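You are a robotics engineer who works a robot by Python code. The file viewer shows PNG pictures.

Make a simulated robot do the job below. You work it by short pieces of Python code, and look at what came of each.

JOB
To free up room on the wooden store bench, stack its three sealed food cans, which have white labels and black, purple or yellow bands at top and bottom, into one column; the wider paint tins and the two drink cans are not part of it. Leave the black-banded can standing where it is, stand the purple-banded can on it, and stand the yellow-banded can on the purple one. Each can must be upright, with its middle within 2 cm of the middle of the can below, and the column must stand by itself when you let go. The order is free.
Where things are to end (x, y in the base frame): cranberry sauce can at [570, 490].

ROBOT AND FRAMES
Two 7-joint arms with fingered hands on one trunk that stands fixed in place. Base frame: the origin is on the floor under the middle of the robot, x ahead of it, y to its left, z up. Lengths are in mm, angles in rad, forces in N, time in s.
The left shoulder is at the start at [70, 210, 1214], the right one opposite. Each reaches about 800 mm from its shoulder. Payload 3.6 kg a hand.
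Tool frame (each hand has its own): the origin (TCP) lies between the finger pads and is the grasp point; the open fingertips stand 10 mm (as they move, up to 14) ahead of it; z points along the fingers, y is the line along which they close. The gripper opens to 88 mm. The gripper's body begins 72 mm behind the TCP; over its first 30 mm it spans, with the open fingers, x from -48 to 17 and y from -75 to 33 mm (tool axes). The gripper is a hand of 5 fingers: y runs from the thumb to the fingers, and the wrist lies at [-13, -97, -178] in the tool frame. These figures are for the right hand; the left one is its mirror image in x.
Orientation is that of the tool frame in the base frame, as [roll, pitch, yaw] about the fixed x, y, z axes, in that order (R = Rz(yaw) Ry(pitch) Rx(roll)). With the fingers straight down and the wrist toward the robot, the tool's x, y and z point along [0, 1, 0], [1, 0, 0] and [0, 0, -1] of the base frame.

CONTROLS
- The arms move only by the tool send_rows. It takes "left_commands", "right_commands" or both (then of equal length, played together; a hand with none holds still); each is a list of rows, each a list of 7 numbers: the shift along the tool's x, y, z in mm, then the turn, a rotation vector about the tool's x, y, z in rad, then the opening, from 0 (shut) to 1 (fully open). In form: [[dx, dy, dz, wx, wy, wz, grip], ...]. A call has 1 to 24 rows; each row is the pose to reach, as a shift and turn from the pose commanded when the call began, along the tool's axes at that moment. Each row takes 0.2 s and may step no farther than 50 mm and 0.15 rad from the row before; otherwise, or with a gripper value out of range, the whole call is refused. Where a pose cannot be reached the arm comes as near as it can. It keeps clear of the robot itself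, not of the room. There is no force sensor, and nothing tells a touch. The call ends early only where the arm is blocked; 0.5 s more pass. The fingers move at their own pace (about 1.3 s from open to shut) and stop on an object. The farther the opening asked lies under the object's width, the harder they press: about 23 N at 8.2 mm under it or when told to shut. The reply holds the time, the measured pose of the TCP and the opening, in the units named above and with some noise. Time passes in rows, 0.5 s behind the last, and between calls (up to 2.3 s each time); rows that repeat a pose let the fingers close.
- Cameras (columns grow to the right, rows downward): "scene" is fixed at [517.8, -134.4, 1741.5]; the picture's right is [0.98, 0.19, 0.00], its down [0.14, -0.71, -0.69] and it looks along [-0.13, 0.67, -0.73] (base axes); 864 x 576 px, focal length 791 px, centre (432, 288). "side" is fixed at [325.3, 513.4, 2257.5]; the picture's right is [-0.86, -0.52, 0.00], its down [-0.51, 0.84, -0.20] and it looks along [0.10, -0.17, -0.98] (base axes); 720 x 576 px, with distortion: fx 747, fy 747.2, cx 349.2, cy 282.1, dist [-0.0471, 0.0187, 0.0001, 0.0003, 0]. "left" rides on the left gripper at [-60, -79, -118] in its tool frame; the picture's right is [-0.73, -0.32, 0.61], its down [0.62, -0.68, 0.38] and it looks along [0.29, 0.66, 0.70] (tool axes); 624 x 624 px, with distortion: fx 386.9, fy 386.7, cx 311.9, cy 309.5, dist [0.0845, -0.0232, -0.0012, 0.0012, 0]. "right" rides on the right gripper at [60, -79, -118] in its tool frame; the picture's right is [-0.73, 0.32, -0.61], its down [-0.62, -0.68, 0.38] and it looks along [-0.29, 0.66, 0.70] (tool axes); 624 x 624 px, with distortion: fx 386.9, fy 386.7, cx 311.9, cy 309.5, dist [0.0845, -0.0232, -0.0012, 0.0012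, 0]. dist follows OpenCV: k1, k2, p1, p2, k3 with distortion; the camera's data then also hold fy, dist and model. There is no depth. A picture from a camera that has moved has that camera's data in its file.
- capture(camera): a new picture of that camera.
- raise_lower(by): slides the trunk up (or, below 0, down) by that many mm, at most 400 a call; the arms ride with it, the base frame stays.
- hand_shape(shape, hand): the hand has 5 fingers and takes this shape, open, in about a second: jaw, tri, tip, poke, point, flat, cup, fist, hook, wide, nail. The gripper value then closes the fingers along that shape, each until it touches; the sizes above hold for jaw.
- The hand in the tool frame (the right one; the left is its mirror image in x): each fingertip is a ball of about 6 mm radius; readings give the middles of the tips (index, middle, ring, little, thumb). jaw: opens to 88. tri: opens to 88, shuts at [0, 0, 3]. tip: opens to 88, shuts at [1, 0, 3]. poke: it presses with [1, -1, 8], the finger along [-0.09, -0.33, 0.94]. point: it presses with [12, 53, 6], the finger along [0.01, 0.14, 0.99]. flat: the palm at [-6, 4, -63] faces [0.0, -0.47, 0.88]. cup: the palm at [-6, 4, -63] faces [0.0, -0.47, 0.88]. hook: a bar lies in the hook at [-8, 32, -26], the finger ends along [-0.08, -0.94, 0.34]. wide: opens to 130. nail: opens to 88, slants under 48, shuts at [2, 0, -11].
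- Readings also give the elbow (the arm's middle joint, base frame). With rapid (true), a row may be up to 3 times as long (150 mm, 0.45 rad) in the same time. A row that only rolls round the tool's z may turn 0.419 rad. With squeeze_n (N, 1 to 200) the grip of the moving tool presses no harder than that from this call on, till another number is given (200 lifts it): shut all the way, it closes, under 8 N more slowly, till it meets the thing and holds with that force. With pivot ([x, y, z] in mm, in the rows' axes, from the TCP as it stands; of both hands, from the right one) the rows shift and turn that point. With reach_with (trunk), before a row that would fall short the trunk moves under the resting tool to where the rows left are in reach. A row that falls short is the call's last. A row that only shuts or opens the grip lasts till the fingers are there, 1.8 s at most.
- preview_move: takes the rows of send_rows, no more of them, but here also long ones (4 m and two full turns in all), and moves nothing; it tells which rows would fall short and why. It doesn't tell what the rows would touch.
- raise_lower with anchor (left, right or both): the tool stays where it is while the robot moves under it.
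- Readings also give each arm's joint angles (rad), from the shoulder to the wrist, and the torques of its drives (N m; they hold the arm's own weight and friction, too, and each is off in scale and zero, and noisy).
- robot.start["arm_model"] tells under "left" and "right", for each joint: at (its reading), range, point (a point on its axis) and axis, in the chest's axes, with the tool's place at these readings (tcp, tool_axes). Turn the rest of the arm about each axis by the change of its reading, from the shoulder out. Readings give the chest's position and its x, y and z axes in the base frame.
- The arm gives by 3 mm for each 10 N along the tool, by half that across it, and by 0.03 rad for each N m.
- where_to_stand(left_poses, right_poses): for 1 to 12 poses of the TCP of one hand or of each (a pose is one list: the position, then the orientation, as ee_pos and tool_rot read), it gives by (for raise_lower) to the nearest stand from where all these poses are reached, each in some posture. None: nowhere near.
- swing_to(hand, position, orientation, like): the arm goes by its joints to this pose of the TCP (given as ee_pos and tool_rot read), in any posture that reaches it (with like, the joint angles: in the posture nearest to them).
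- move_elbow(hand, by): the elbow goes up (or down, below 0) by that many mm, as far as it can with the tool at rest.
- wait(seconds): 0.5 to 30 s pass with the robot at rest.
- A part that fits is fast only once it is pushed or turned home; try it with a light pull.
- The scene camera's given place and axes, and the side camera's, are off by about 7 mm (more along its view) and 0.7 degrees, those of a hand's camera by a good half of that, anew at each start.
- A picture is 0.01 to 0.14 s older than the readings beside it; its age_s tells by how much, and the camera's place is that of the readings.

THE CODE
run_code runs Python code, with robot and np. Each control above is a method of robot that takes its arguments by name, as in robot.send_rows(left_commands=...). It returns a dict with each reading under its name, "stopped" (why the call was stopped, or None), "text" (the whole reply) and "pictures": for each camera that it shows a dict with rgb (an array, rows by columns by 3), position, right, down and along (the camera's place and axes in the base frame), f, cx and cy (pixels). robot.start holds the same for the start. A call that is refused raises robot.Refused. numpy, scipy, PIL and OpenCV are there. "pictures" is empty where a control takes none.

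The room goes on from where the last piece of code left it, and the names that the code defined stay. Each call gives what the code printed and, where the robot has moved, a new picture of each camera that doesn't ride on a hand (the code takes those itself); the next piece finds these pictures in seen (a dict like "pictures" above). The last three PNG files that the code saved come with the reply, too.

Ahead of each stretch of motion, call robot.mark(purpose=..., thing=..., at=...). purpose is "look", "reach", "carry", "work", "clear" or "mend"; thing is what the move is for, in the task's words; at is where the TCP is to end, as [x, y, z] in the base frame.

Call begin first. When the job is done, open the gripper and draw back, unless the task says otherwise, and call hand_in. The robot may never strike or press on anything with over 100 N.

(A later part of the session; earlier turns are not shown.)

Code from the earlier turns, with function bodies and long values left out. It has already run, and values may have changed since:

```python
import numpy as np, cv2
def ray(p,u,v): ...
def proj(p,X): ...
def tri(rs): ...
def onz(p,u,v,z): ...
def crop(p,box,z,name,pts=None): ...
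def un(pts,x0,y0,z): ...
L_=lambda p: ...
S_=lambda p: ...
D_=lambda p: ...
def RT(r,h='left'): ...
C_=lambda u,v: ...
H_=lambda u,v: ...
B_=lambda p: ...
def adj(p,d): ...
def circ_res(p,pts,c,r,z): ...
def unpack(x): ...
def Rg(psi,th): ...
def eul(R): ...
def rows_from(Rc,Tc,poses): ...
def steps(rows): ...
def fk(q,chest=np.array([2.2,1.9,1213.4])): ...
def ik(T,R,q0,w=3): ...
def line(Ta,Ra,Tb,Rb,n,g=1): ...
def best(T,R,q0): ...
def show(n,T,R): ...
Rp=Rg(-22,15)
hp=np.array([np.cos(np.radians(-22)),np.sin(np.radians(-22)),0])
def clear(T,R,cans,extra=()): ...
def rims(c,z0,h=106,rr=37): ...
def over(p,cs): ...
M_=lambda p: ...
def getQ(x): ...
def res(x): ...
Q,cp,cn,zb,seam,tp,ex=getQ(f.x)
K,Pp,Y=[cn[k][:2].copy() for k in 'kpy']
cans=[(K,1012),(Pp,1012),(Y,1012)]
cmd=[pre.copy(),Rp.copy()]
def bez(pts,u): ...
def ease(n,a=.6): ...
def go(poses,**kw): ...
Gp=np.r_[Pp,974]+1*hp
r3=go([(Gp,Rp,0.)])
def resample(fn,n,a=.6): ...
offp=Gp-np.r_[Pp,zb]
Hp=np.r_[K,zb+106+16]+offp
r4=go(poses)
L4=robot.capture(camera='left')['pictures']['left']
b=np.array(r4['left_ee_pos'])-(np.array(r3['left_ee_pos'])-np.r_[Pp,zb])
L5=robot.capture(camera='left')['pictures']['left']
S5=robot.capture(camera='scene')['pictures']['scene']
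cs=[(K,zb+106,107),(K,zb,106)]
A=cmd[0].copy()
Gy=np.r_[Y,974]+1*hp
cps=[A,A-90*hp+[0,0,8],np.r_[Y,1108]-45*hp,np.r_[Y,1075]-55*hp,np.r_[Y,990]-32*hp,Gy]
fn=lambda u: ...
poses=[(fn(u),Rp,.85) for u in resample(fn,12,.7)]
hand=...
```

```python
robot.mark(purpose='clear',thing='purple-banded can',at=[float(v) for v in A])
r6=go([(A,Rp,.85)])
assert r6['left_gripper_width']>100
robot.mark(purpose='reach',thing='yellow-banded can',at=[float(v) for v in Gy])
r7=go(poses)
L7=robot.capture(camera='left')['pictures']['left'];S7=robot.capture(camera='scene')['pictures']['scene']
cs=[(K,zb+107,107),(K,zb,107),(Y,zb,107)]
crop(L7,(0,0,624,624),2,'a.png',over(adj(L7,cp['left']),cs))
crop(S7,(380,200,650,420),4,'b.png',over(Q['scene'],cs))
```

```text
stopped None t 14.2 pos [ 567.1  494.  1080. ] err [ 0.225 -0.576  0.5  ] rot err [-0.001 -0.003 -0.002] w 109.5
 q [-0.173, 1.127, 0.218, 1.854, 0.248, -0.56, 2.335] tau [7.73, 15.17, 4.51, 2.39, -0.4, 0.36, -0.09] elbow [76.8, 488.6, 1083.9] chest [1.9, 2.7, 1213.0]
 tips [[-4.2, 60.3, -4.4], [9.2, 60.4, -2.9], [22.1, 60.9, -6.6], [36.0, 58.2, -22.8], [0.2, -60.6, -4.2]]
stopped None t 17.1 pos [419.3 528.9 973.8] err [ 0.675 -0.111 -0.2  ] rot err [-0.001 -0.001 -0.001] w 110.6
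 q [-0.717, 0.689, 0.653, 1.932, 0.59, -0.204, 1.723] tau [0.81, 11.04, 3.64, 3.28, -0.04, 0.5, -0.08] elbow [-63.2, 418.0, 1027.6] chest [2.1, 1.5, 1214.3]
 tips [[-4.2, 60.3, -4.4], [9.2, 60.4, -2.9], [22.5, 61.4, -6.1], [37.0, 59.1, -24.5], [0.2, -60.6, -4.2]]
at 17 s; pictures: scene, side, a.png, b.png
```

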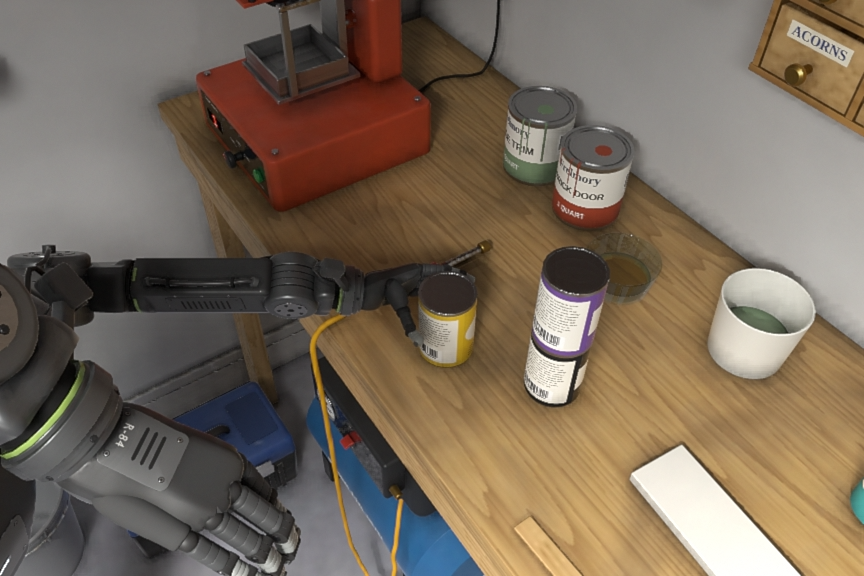

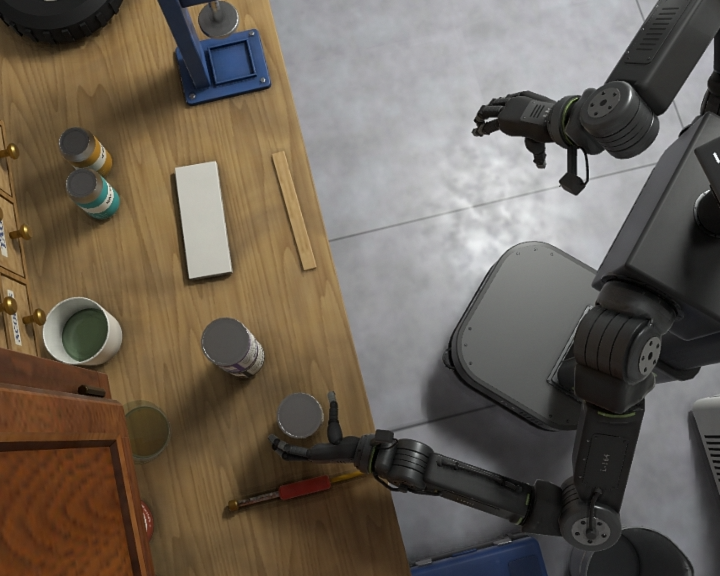

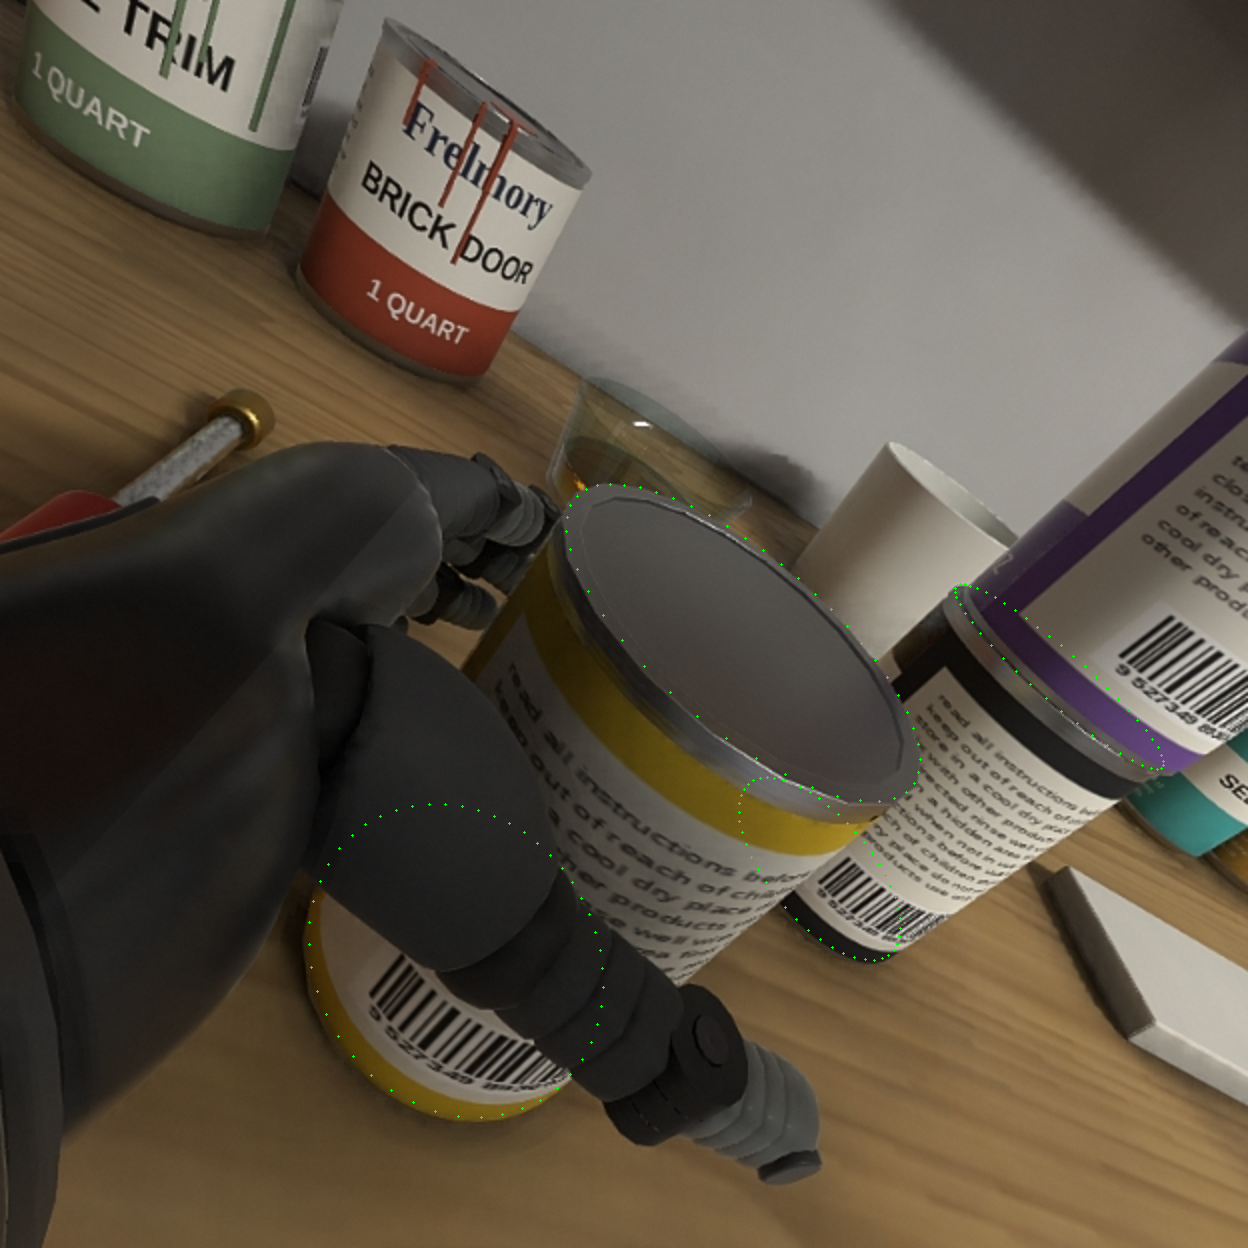

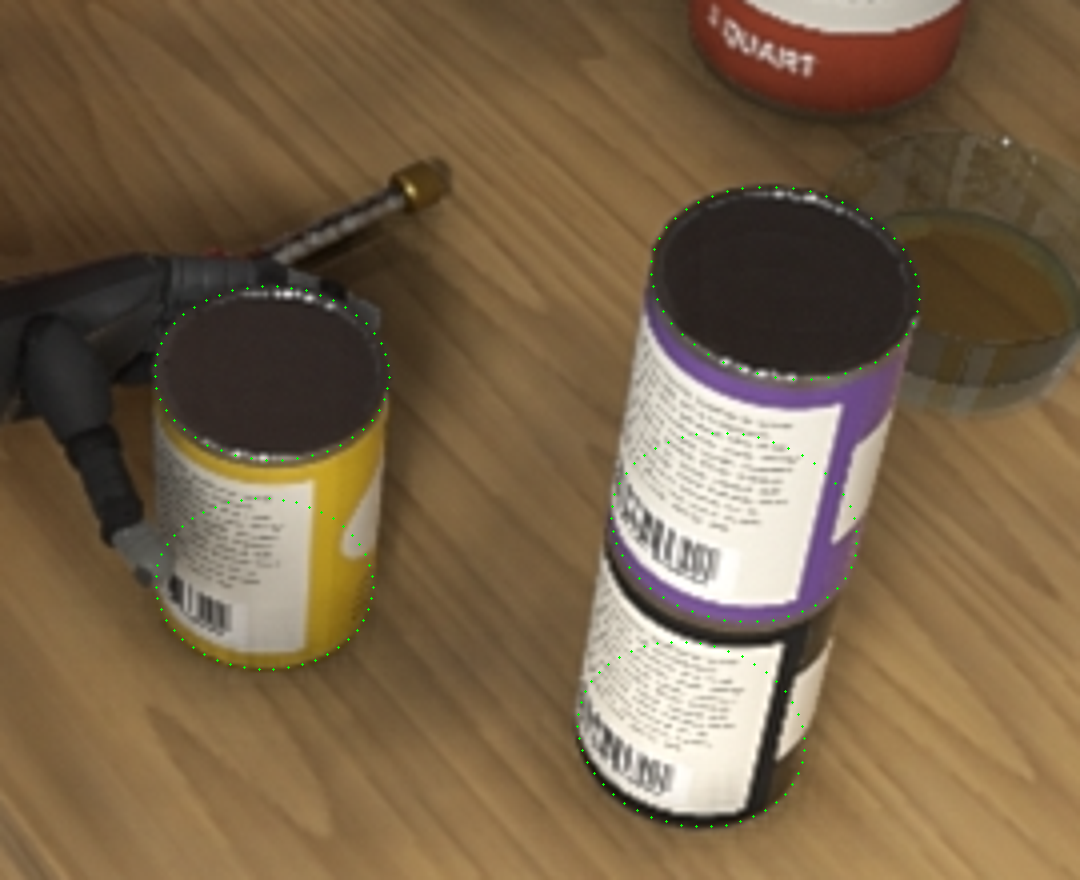

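```python
r8=go([(Gy,Rp,0.)])
L8=robot.capture(camera='left')['pictures']['left']
crop(L8,(0,0,624,624),2,'a.png',over(adj(L8,cp['left']),cs))
offy=Gy-np.r_[Y,zb]
Hy=np.r_[K,zb+215+15]+offy
cps=[Gy,Gy+[0,0,170],Gy+[0,0,290],Hy-28*hp+[0,0,45],Hy]
fn=lambda u:bez(cps,u)
poses=[(fn(u),Rp,0.) for u in resample(fn,14,.75)]
for T,R,g in poses:
    b=T-offy;print(b.round(),'gap xy',round(np.linalg.norm(b[:2]-K)-74),'gap z',round(b[2]-zb-215),clear(T,R,[(K,1121)]))
print(steps(rows_from(cmd[1],cmd[0],poses)))
```

```text
stopped None t 19.1 pos [419.1 528.7 973.9] err [ 0.475 -0.311 -0.1  ] rot err [-0.001 -0.002 -0.   ] w 70.8
 q [-0.717, 0.689, 0.653, 1.934, 0.59, -0.206, 1.723] tau [0.0, 9.98, 4.22, 3.61, -0.04, 0.63, -0.06] elbow [-63.2, 418.0, 1027.6] chest [2.0, 1.5, 1214.3]
 tips [[-5.1, 38.5, 2.6], [8.9, 40.3, 3.9], [22.8, 39.8, -0.2], [36.2, 48.7, -16.6], [-0.4, -43.4, 2.9]]
[418. 529. 916.] gap xy 78 gap z -204 (array([109.]), 946)
[418. 529. 934.] gap xy 78 gap z -186 (array([109.]), 964)
[418. 529. 958.] gap xy 78 gap z -162 (array([109.]), 988)
[419. 529. 987.] gap xy 77 gap z -134 (array([108.]), 1017)
[ 420.  529. 1020.] gap xy 75 gap z -101 (array([107.]), 1049)
[ 424.  528. 1054.] gap xy 71 gap z -66 (array([103.]), 1084)
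[ 432.  527. 1090.] gap xy 64 gap z -31 (array([103.]), 1119)
[ 445.  524. 1123.] gap xy 50 gap z 2 (array([105.]), 1152)
[ 467.  519. 1149.] gap xy 28 gap z 29 (array([104.]), 1179)
[ 496.  513. 1163.] gap xy -2 gap z 42 (array([99.]), 1192)
[ 524.  507. 1162.] gap xy -30 gap z 42 (array([87.]), 1192)
[ 546.  501. 1154.] gap xy -53 gap z 34 (array([73.]), 1184)
[ 560.  497. 1144.] gap xy -67 gap z 23 (array([60.]), 1173)
[ 566.  495. 1136.] gap xy -74 gap z 15 (array([51.]), 1165)
[(10.7, 0.0), (17.9, 0.0), (24.0, 0.0), (28.9, 0.0), (32.5, 0.0), (34.9, 0.0), (36.1, 0.0), (36.1, 0.0), (34.7, 0.0), (32.2, 0.0), (28.7, 0.0), (23.9, 0.0), (17.9, 0.0), (10.6, 0.0)]
at 19 s; pictures: scene, side, a.png
```

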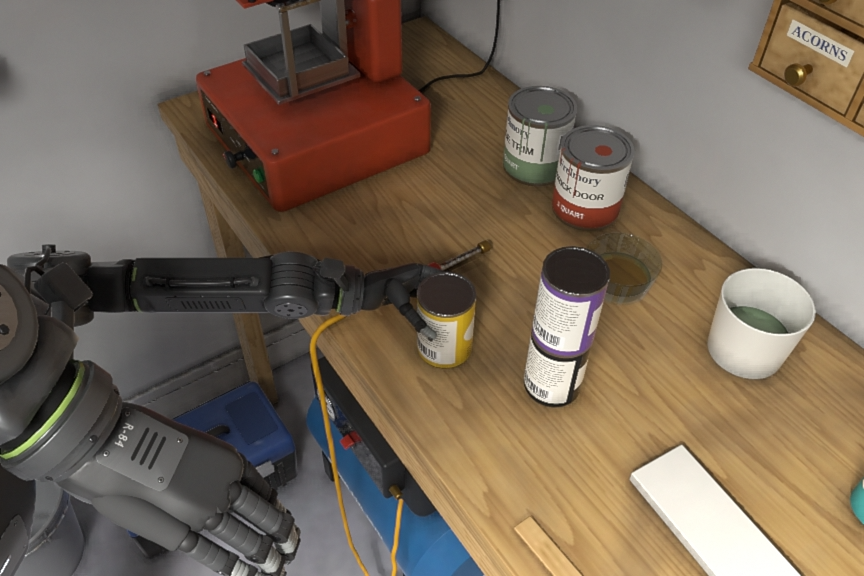

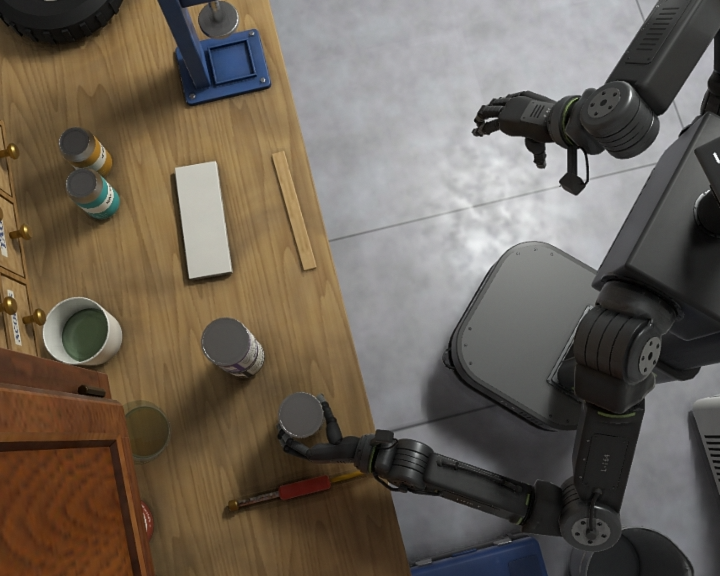

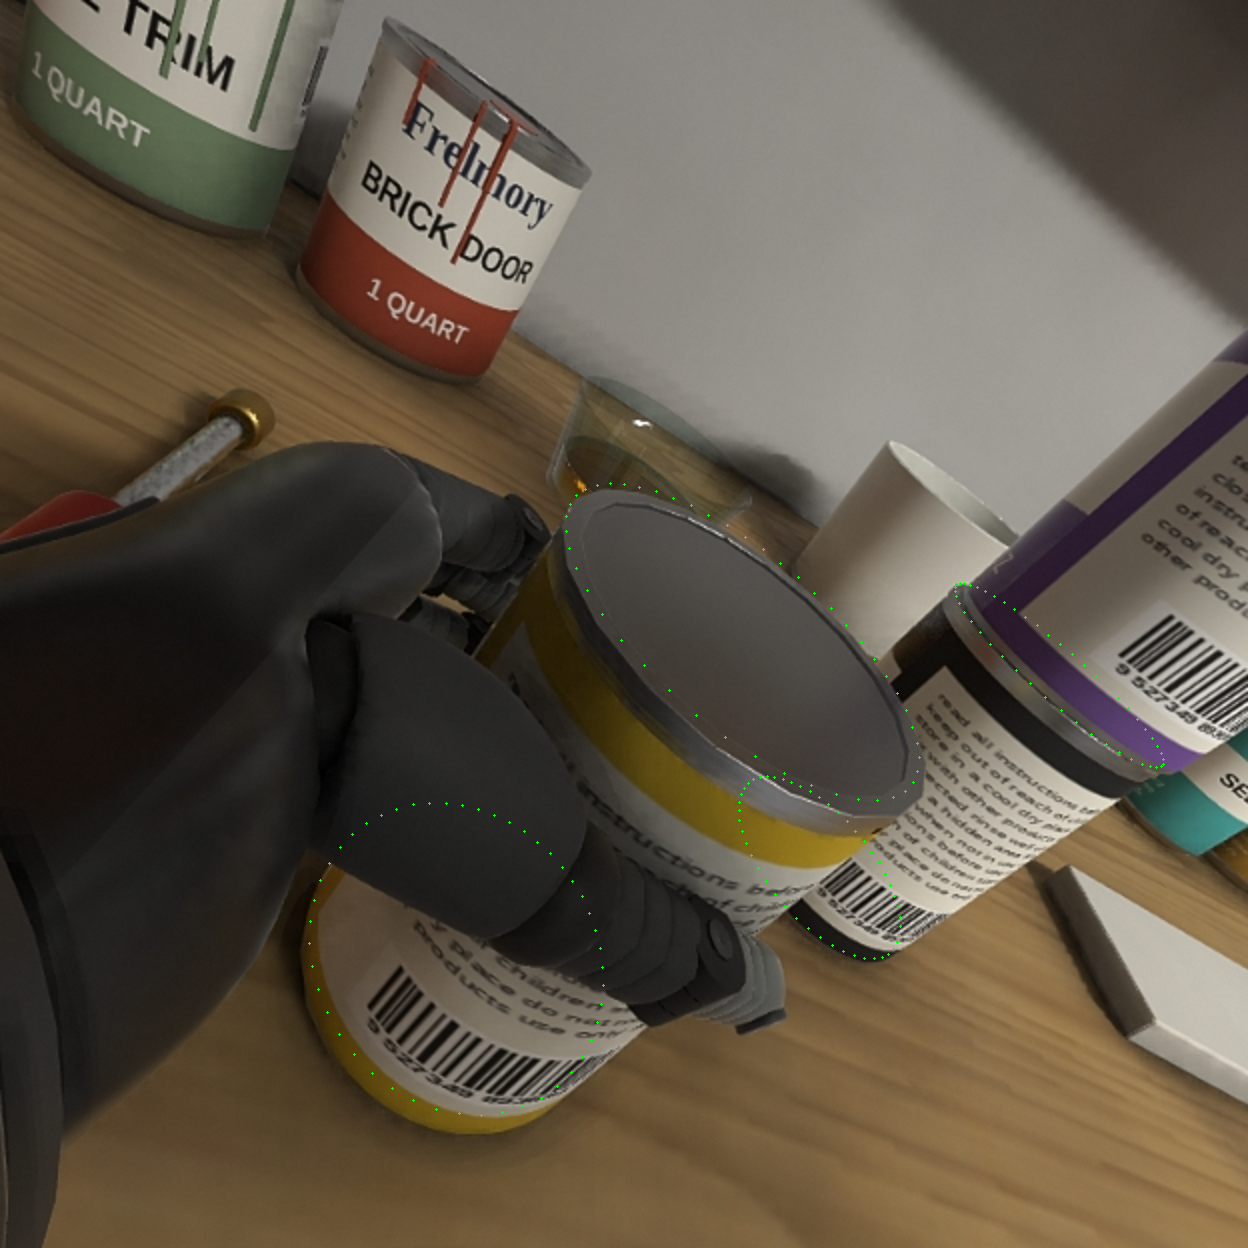

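```python
offy=Gy-np.r_[Y,zb]+2*Rp[:,1]+1.5*hp
Hy=np.r_[K,zb+215+15]+offy
cps=[Gy,Gy+[0,0,170],Gy+[0,0,290],Hy-28*hp+[0,0,45],Hy]
fn=lambda u:bez(cps,u)
poses=[(fn(u),Rp,0.) for u in resample(fn,14,.75)]
robot.mark(purpose='carry',thing='yellow-banded can',at=[float(v) for v in Hy-[0,0,15]])
r9=go(poses)
L9=robot.capture(camera='left')['pictures']['left'];S9=robot.capture(camera='scene')['pictures']['scene'];D9=robot.capture(camera='side')['pictures']['side']
cs=[(K,zb+230,107),(K,zb+108,107)]
crop(L9,(0,200,500,624),3,'a.png',over(adj(L9,cp['left']),cs))
crop(S9,(480,140,660,420),4,'b.png',over(Q['scene'],cs))
crop(D9,(170,290,290,400),8,'c.png',over(Q['side'],cs[:1]))
```

```text
stopped None t 22.5 pos [ 570.2  496.1 1205.5] err [1.185 0.232 1.5  ] rot err [-0.002 -0.003 -0.003] w 69.2
 q [-0.677, 1.487, 0.812, 1.899, 0.545, -0.646, 2.435] tau [10.65, 14.87, 6.36, -0.08, -1.05, 0.72, 0.11] elbow [83.5, 517.6, 1200.1] chest [3.0, 2.2, 1214.6]
 tips [[-4.1, 37.8, 3.0], [10.5, 38.8, 2.9], [23.7, 38.8, 0.4], [36.2, 48.7, -16.6], [-0.6, -41.0, 3.4]]
at 22 s; pictures: scene, side, a.png, b.png, c.png
```

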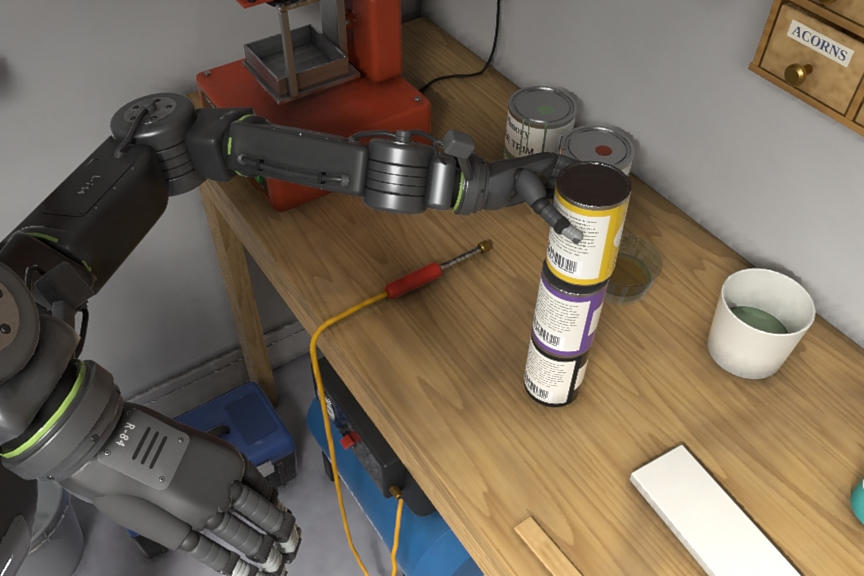

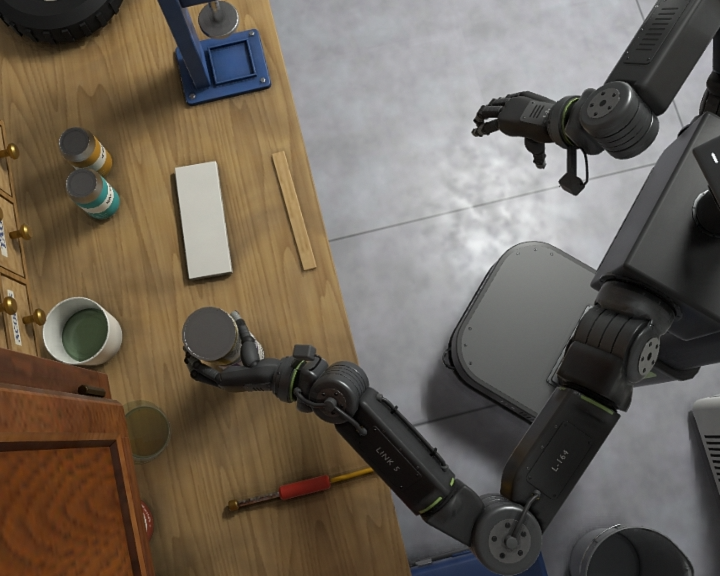

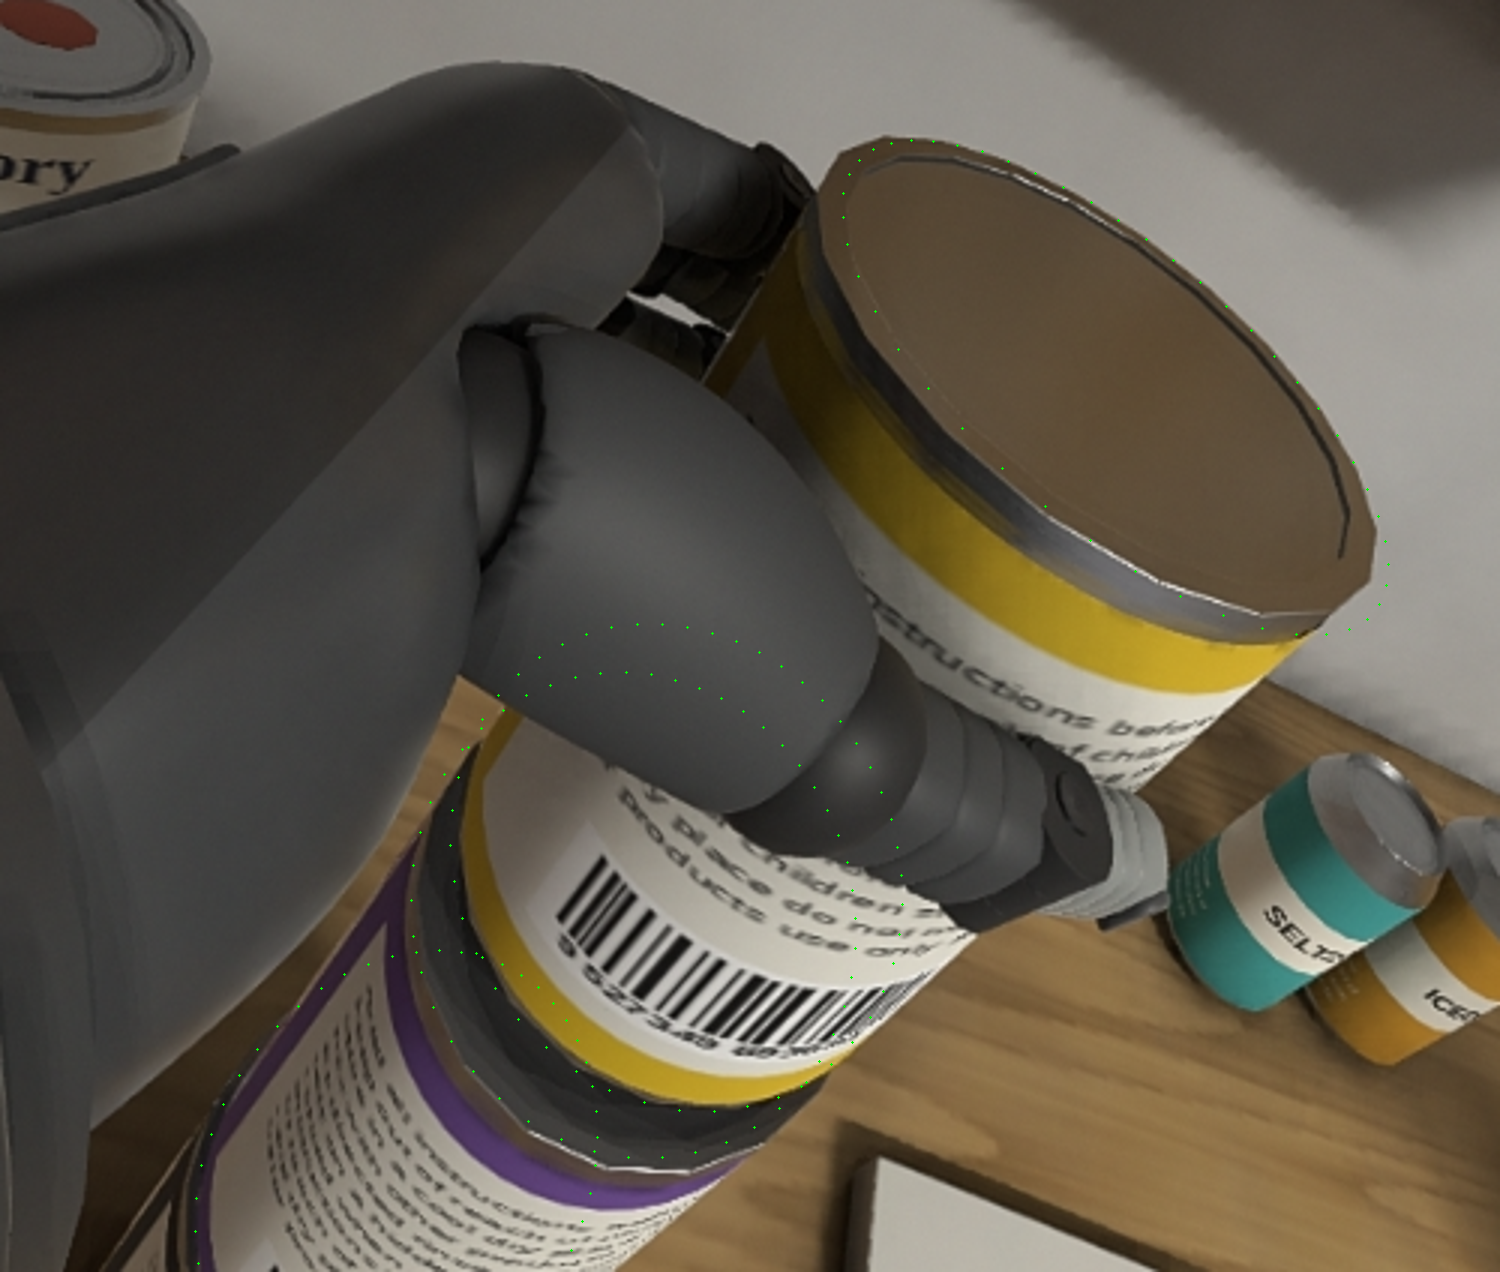

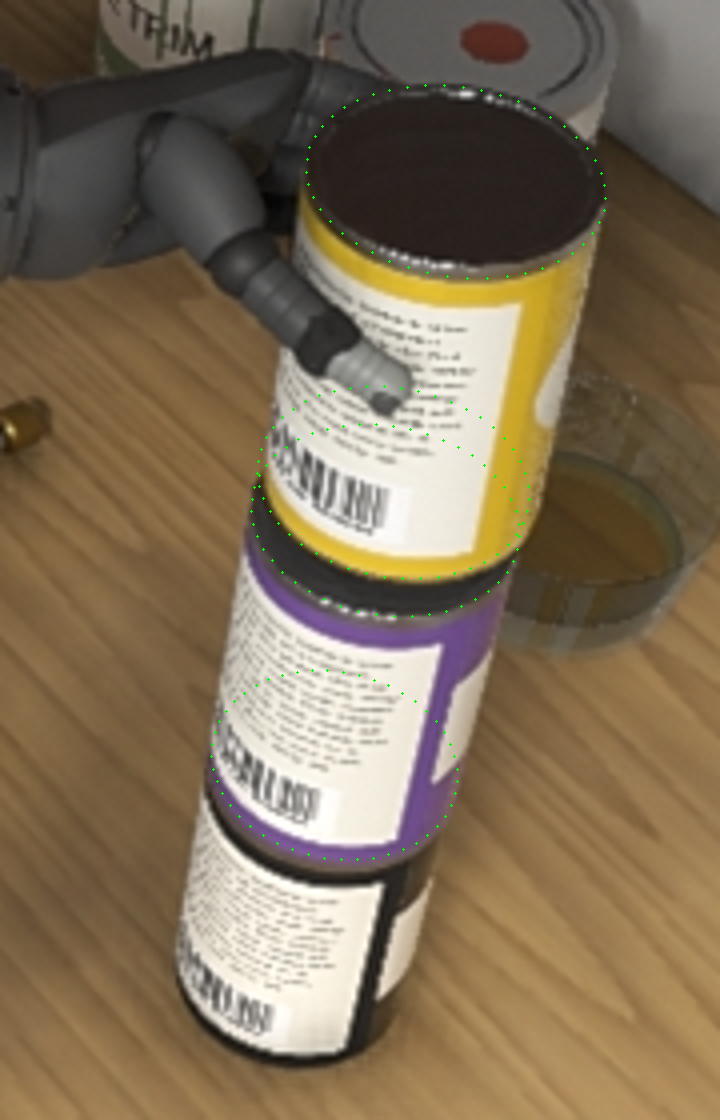

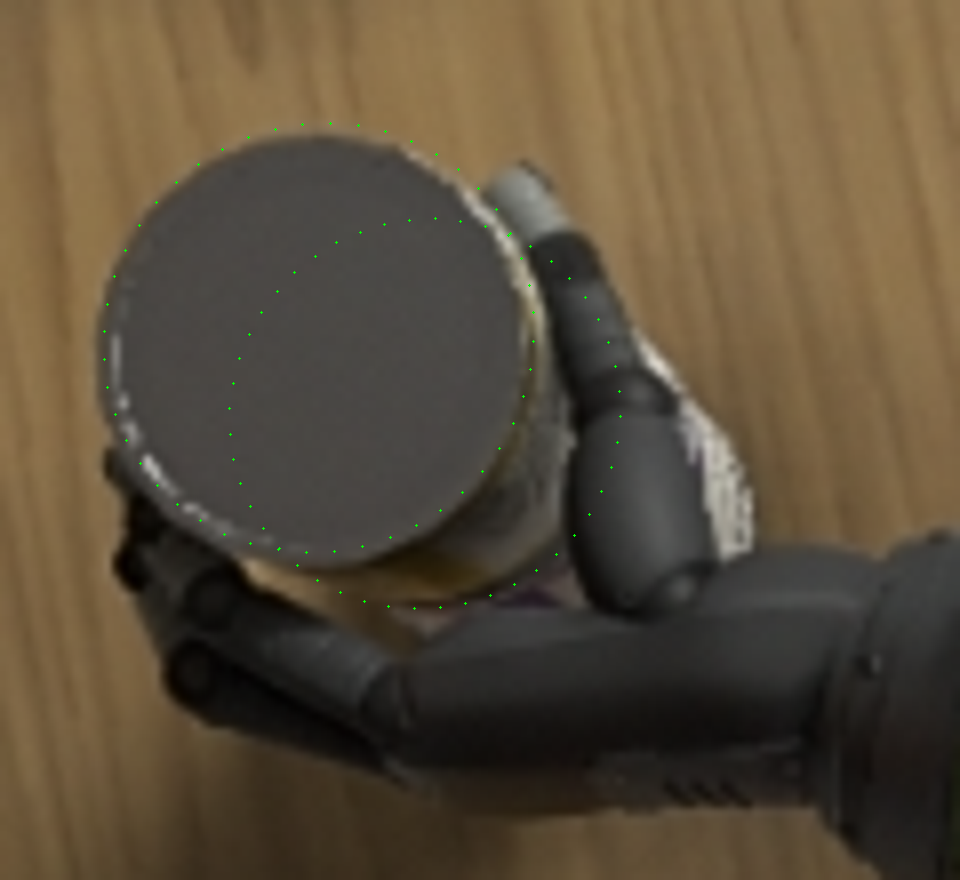

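```python
sh=np.array([-1,-.5,0.])
robot.mark(purpose='carry',thing='yellow-banded can',at=[float(v) for v in Hy+sh-[0,0,17]])
r10=go([(Hy+sh*min(1,d/11)-[0,0,d],Rp,0.) for d in (6,11.5,15,17)])
L10=robot.capture(camera='left')['pictures']['left'];S10=robot.capture(camera='scene')['pictures']['scene']
cs=[(K,zb+215,107),(K,zb+108,107)]
crop(L10,(0,200,500,624),3,'a.png')
crop(S10,(480,140,660,420),4,'b.png',over(Q['scene'],cs))
```

```text
stopped None t 23.6 pos [ 569.4  495.4 1192.8] err [1.385 0.032 5.8  ] rot err [ 0.004 -0.008 -0.004] w 68.8
 q [-0.682, 1.482, 0.773, 1.897, 0.475, -0.618, 2.492] tau [2.26, 9.82, 1.52, -0.4, 0.56, -0.48, -0.21] elbow [80.7, 519.4, 1192.9] chest [0.9, 0.5, 1214.5]
 tips [[-6.2, 37.9, 2.4], [8.8, 38.6, 3.0], [23.5, 39.1, 0.1], [36.2, 48.7, -16.6], [-2.0, -41.0, 2.7]]
at 24 s; pictures: scene, side, a.png, b.png
```

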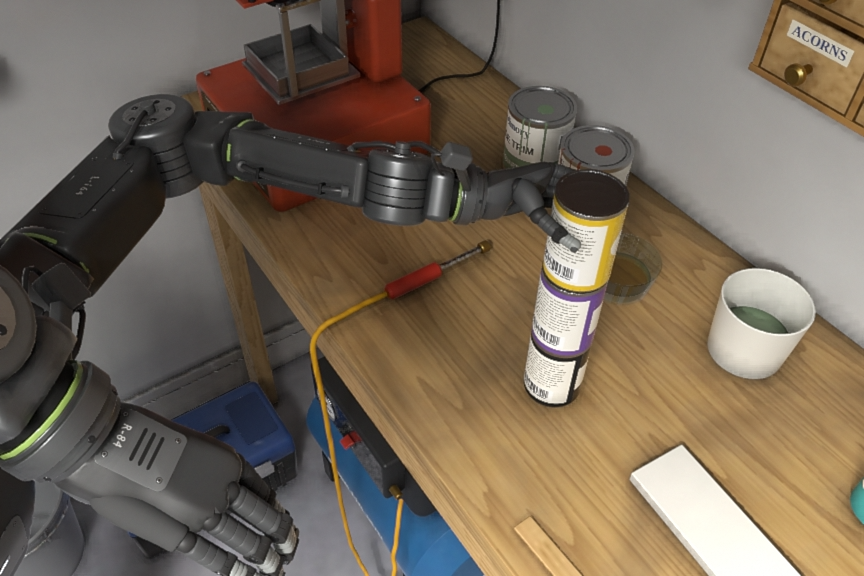

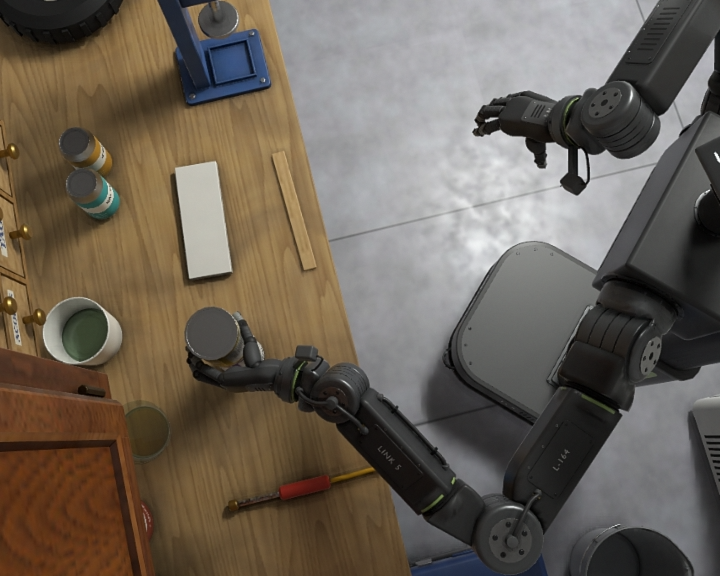

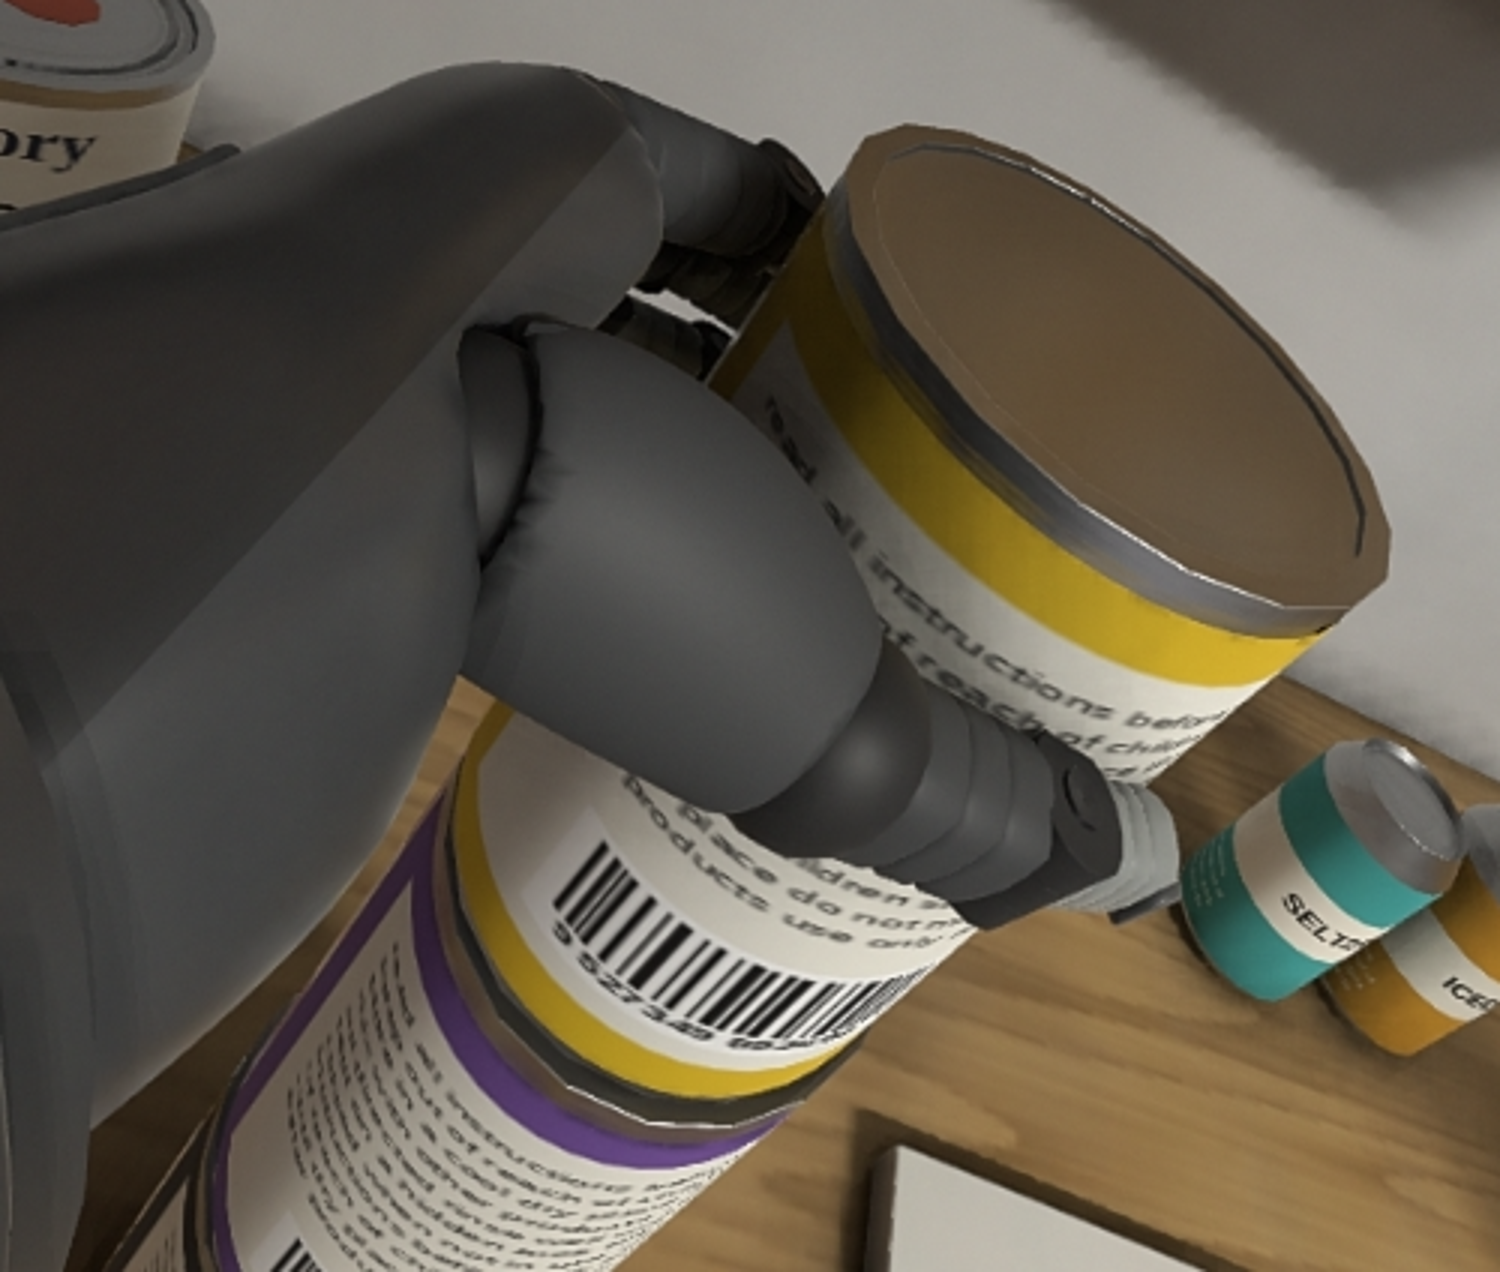

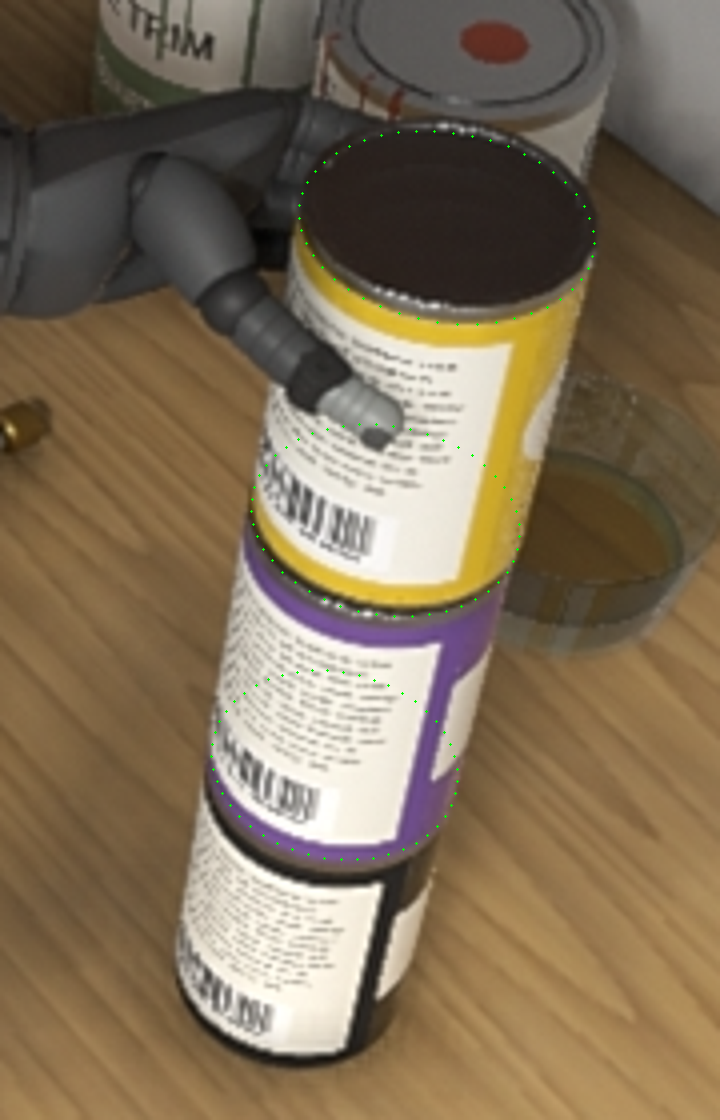

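```python
A=cmd[0].copy();E=A-150*hp+[0,0,5]
robot.mark(purpose='clear',thing='yellow-banded can',at=[float(v) for v in E])
r11=go([(A,Rp,.85)])
assert r11['left_gripper_width']>100
r12=go([(A+(E-A)*u,Rp,.85+.15*u) for u in ease(7,.75)])
L12=robot.capture(camera='left')['pictures']['left'];S12=robot.capture(camera='scene')['pictures']['scene'];D12=robot.capture(camera='side')['pictures']['side']
cs=[(K,zb+216,108),(K,zb,108)]
crop(L12,(0,0,624,624),2,'a.png')
crop(S12,(480,140,660,420),4,'b.png',over(Q['scene'],cs))
crop(D12,(170,290,290,400),8,'c.png',over(Q['side'],cs[:1]))
```

```text
stopped None t 25.4 pos [ 569.   495.9 1187.4] err [0.985 0.532 0.4  ] rot err [ 0.001 -0.003 -0.001] w 112.1
 q [-0.686, 1.478, 0.766, 1.899, 0.471, -0.62, 2.499] tau [8.19, 13.01, 4.86, 0.14, -0.5, 0.24, -0.12] elbow [82.4, 517.3, 1194.9] chest [1.0, 2.9, 1214.8]
 tips [[-5.1, 61.2, -4.7], [9.4, 61.7, -3.6], [24.6, 62.0, -6.1], [36.8, 62.0, -27.9], [-0.4, -61.4, -5.0]]
stopped None t 27.3 pos [ 426.5  550.9 1191.4] err [-2.438 -0.659 -0.6  ] rot err [ 0.001 -0.003 -0.001] w 129.0
 q [-0.813, 0.97, 1.232, 2.086, 1.026, -0.7, 1.709] tau [1.97, 10.56, 4.16, 1.48, -0.09, 0.55, -0.14] elbow [-32.4, 479.0, 1102.7] chest [1.9, 1.9, 1213.4]
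 tips [[-5.0, 70.8, -12.4], [8.7, 71.7, -10.7], [23.2, 70.4, -14.5], [39.3, 65.1, -32.1], [0.0, -71.2, -12.9]]
at 27 s; pictures: scene, side, a.png, b.png, c.png
```

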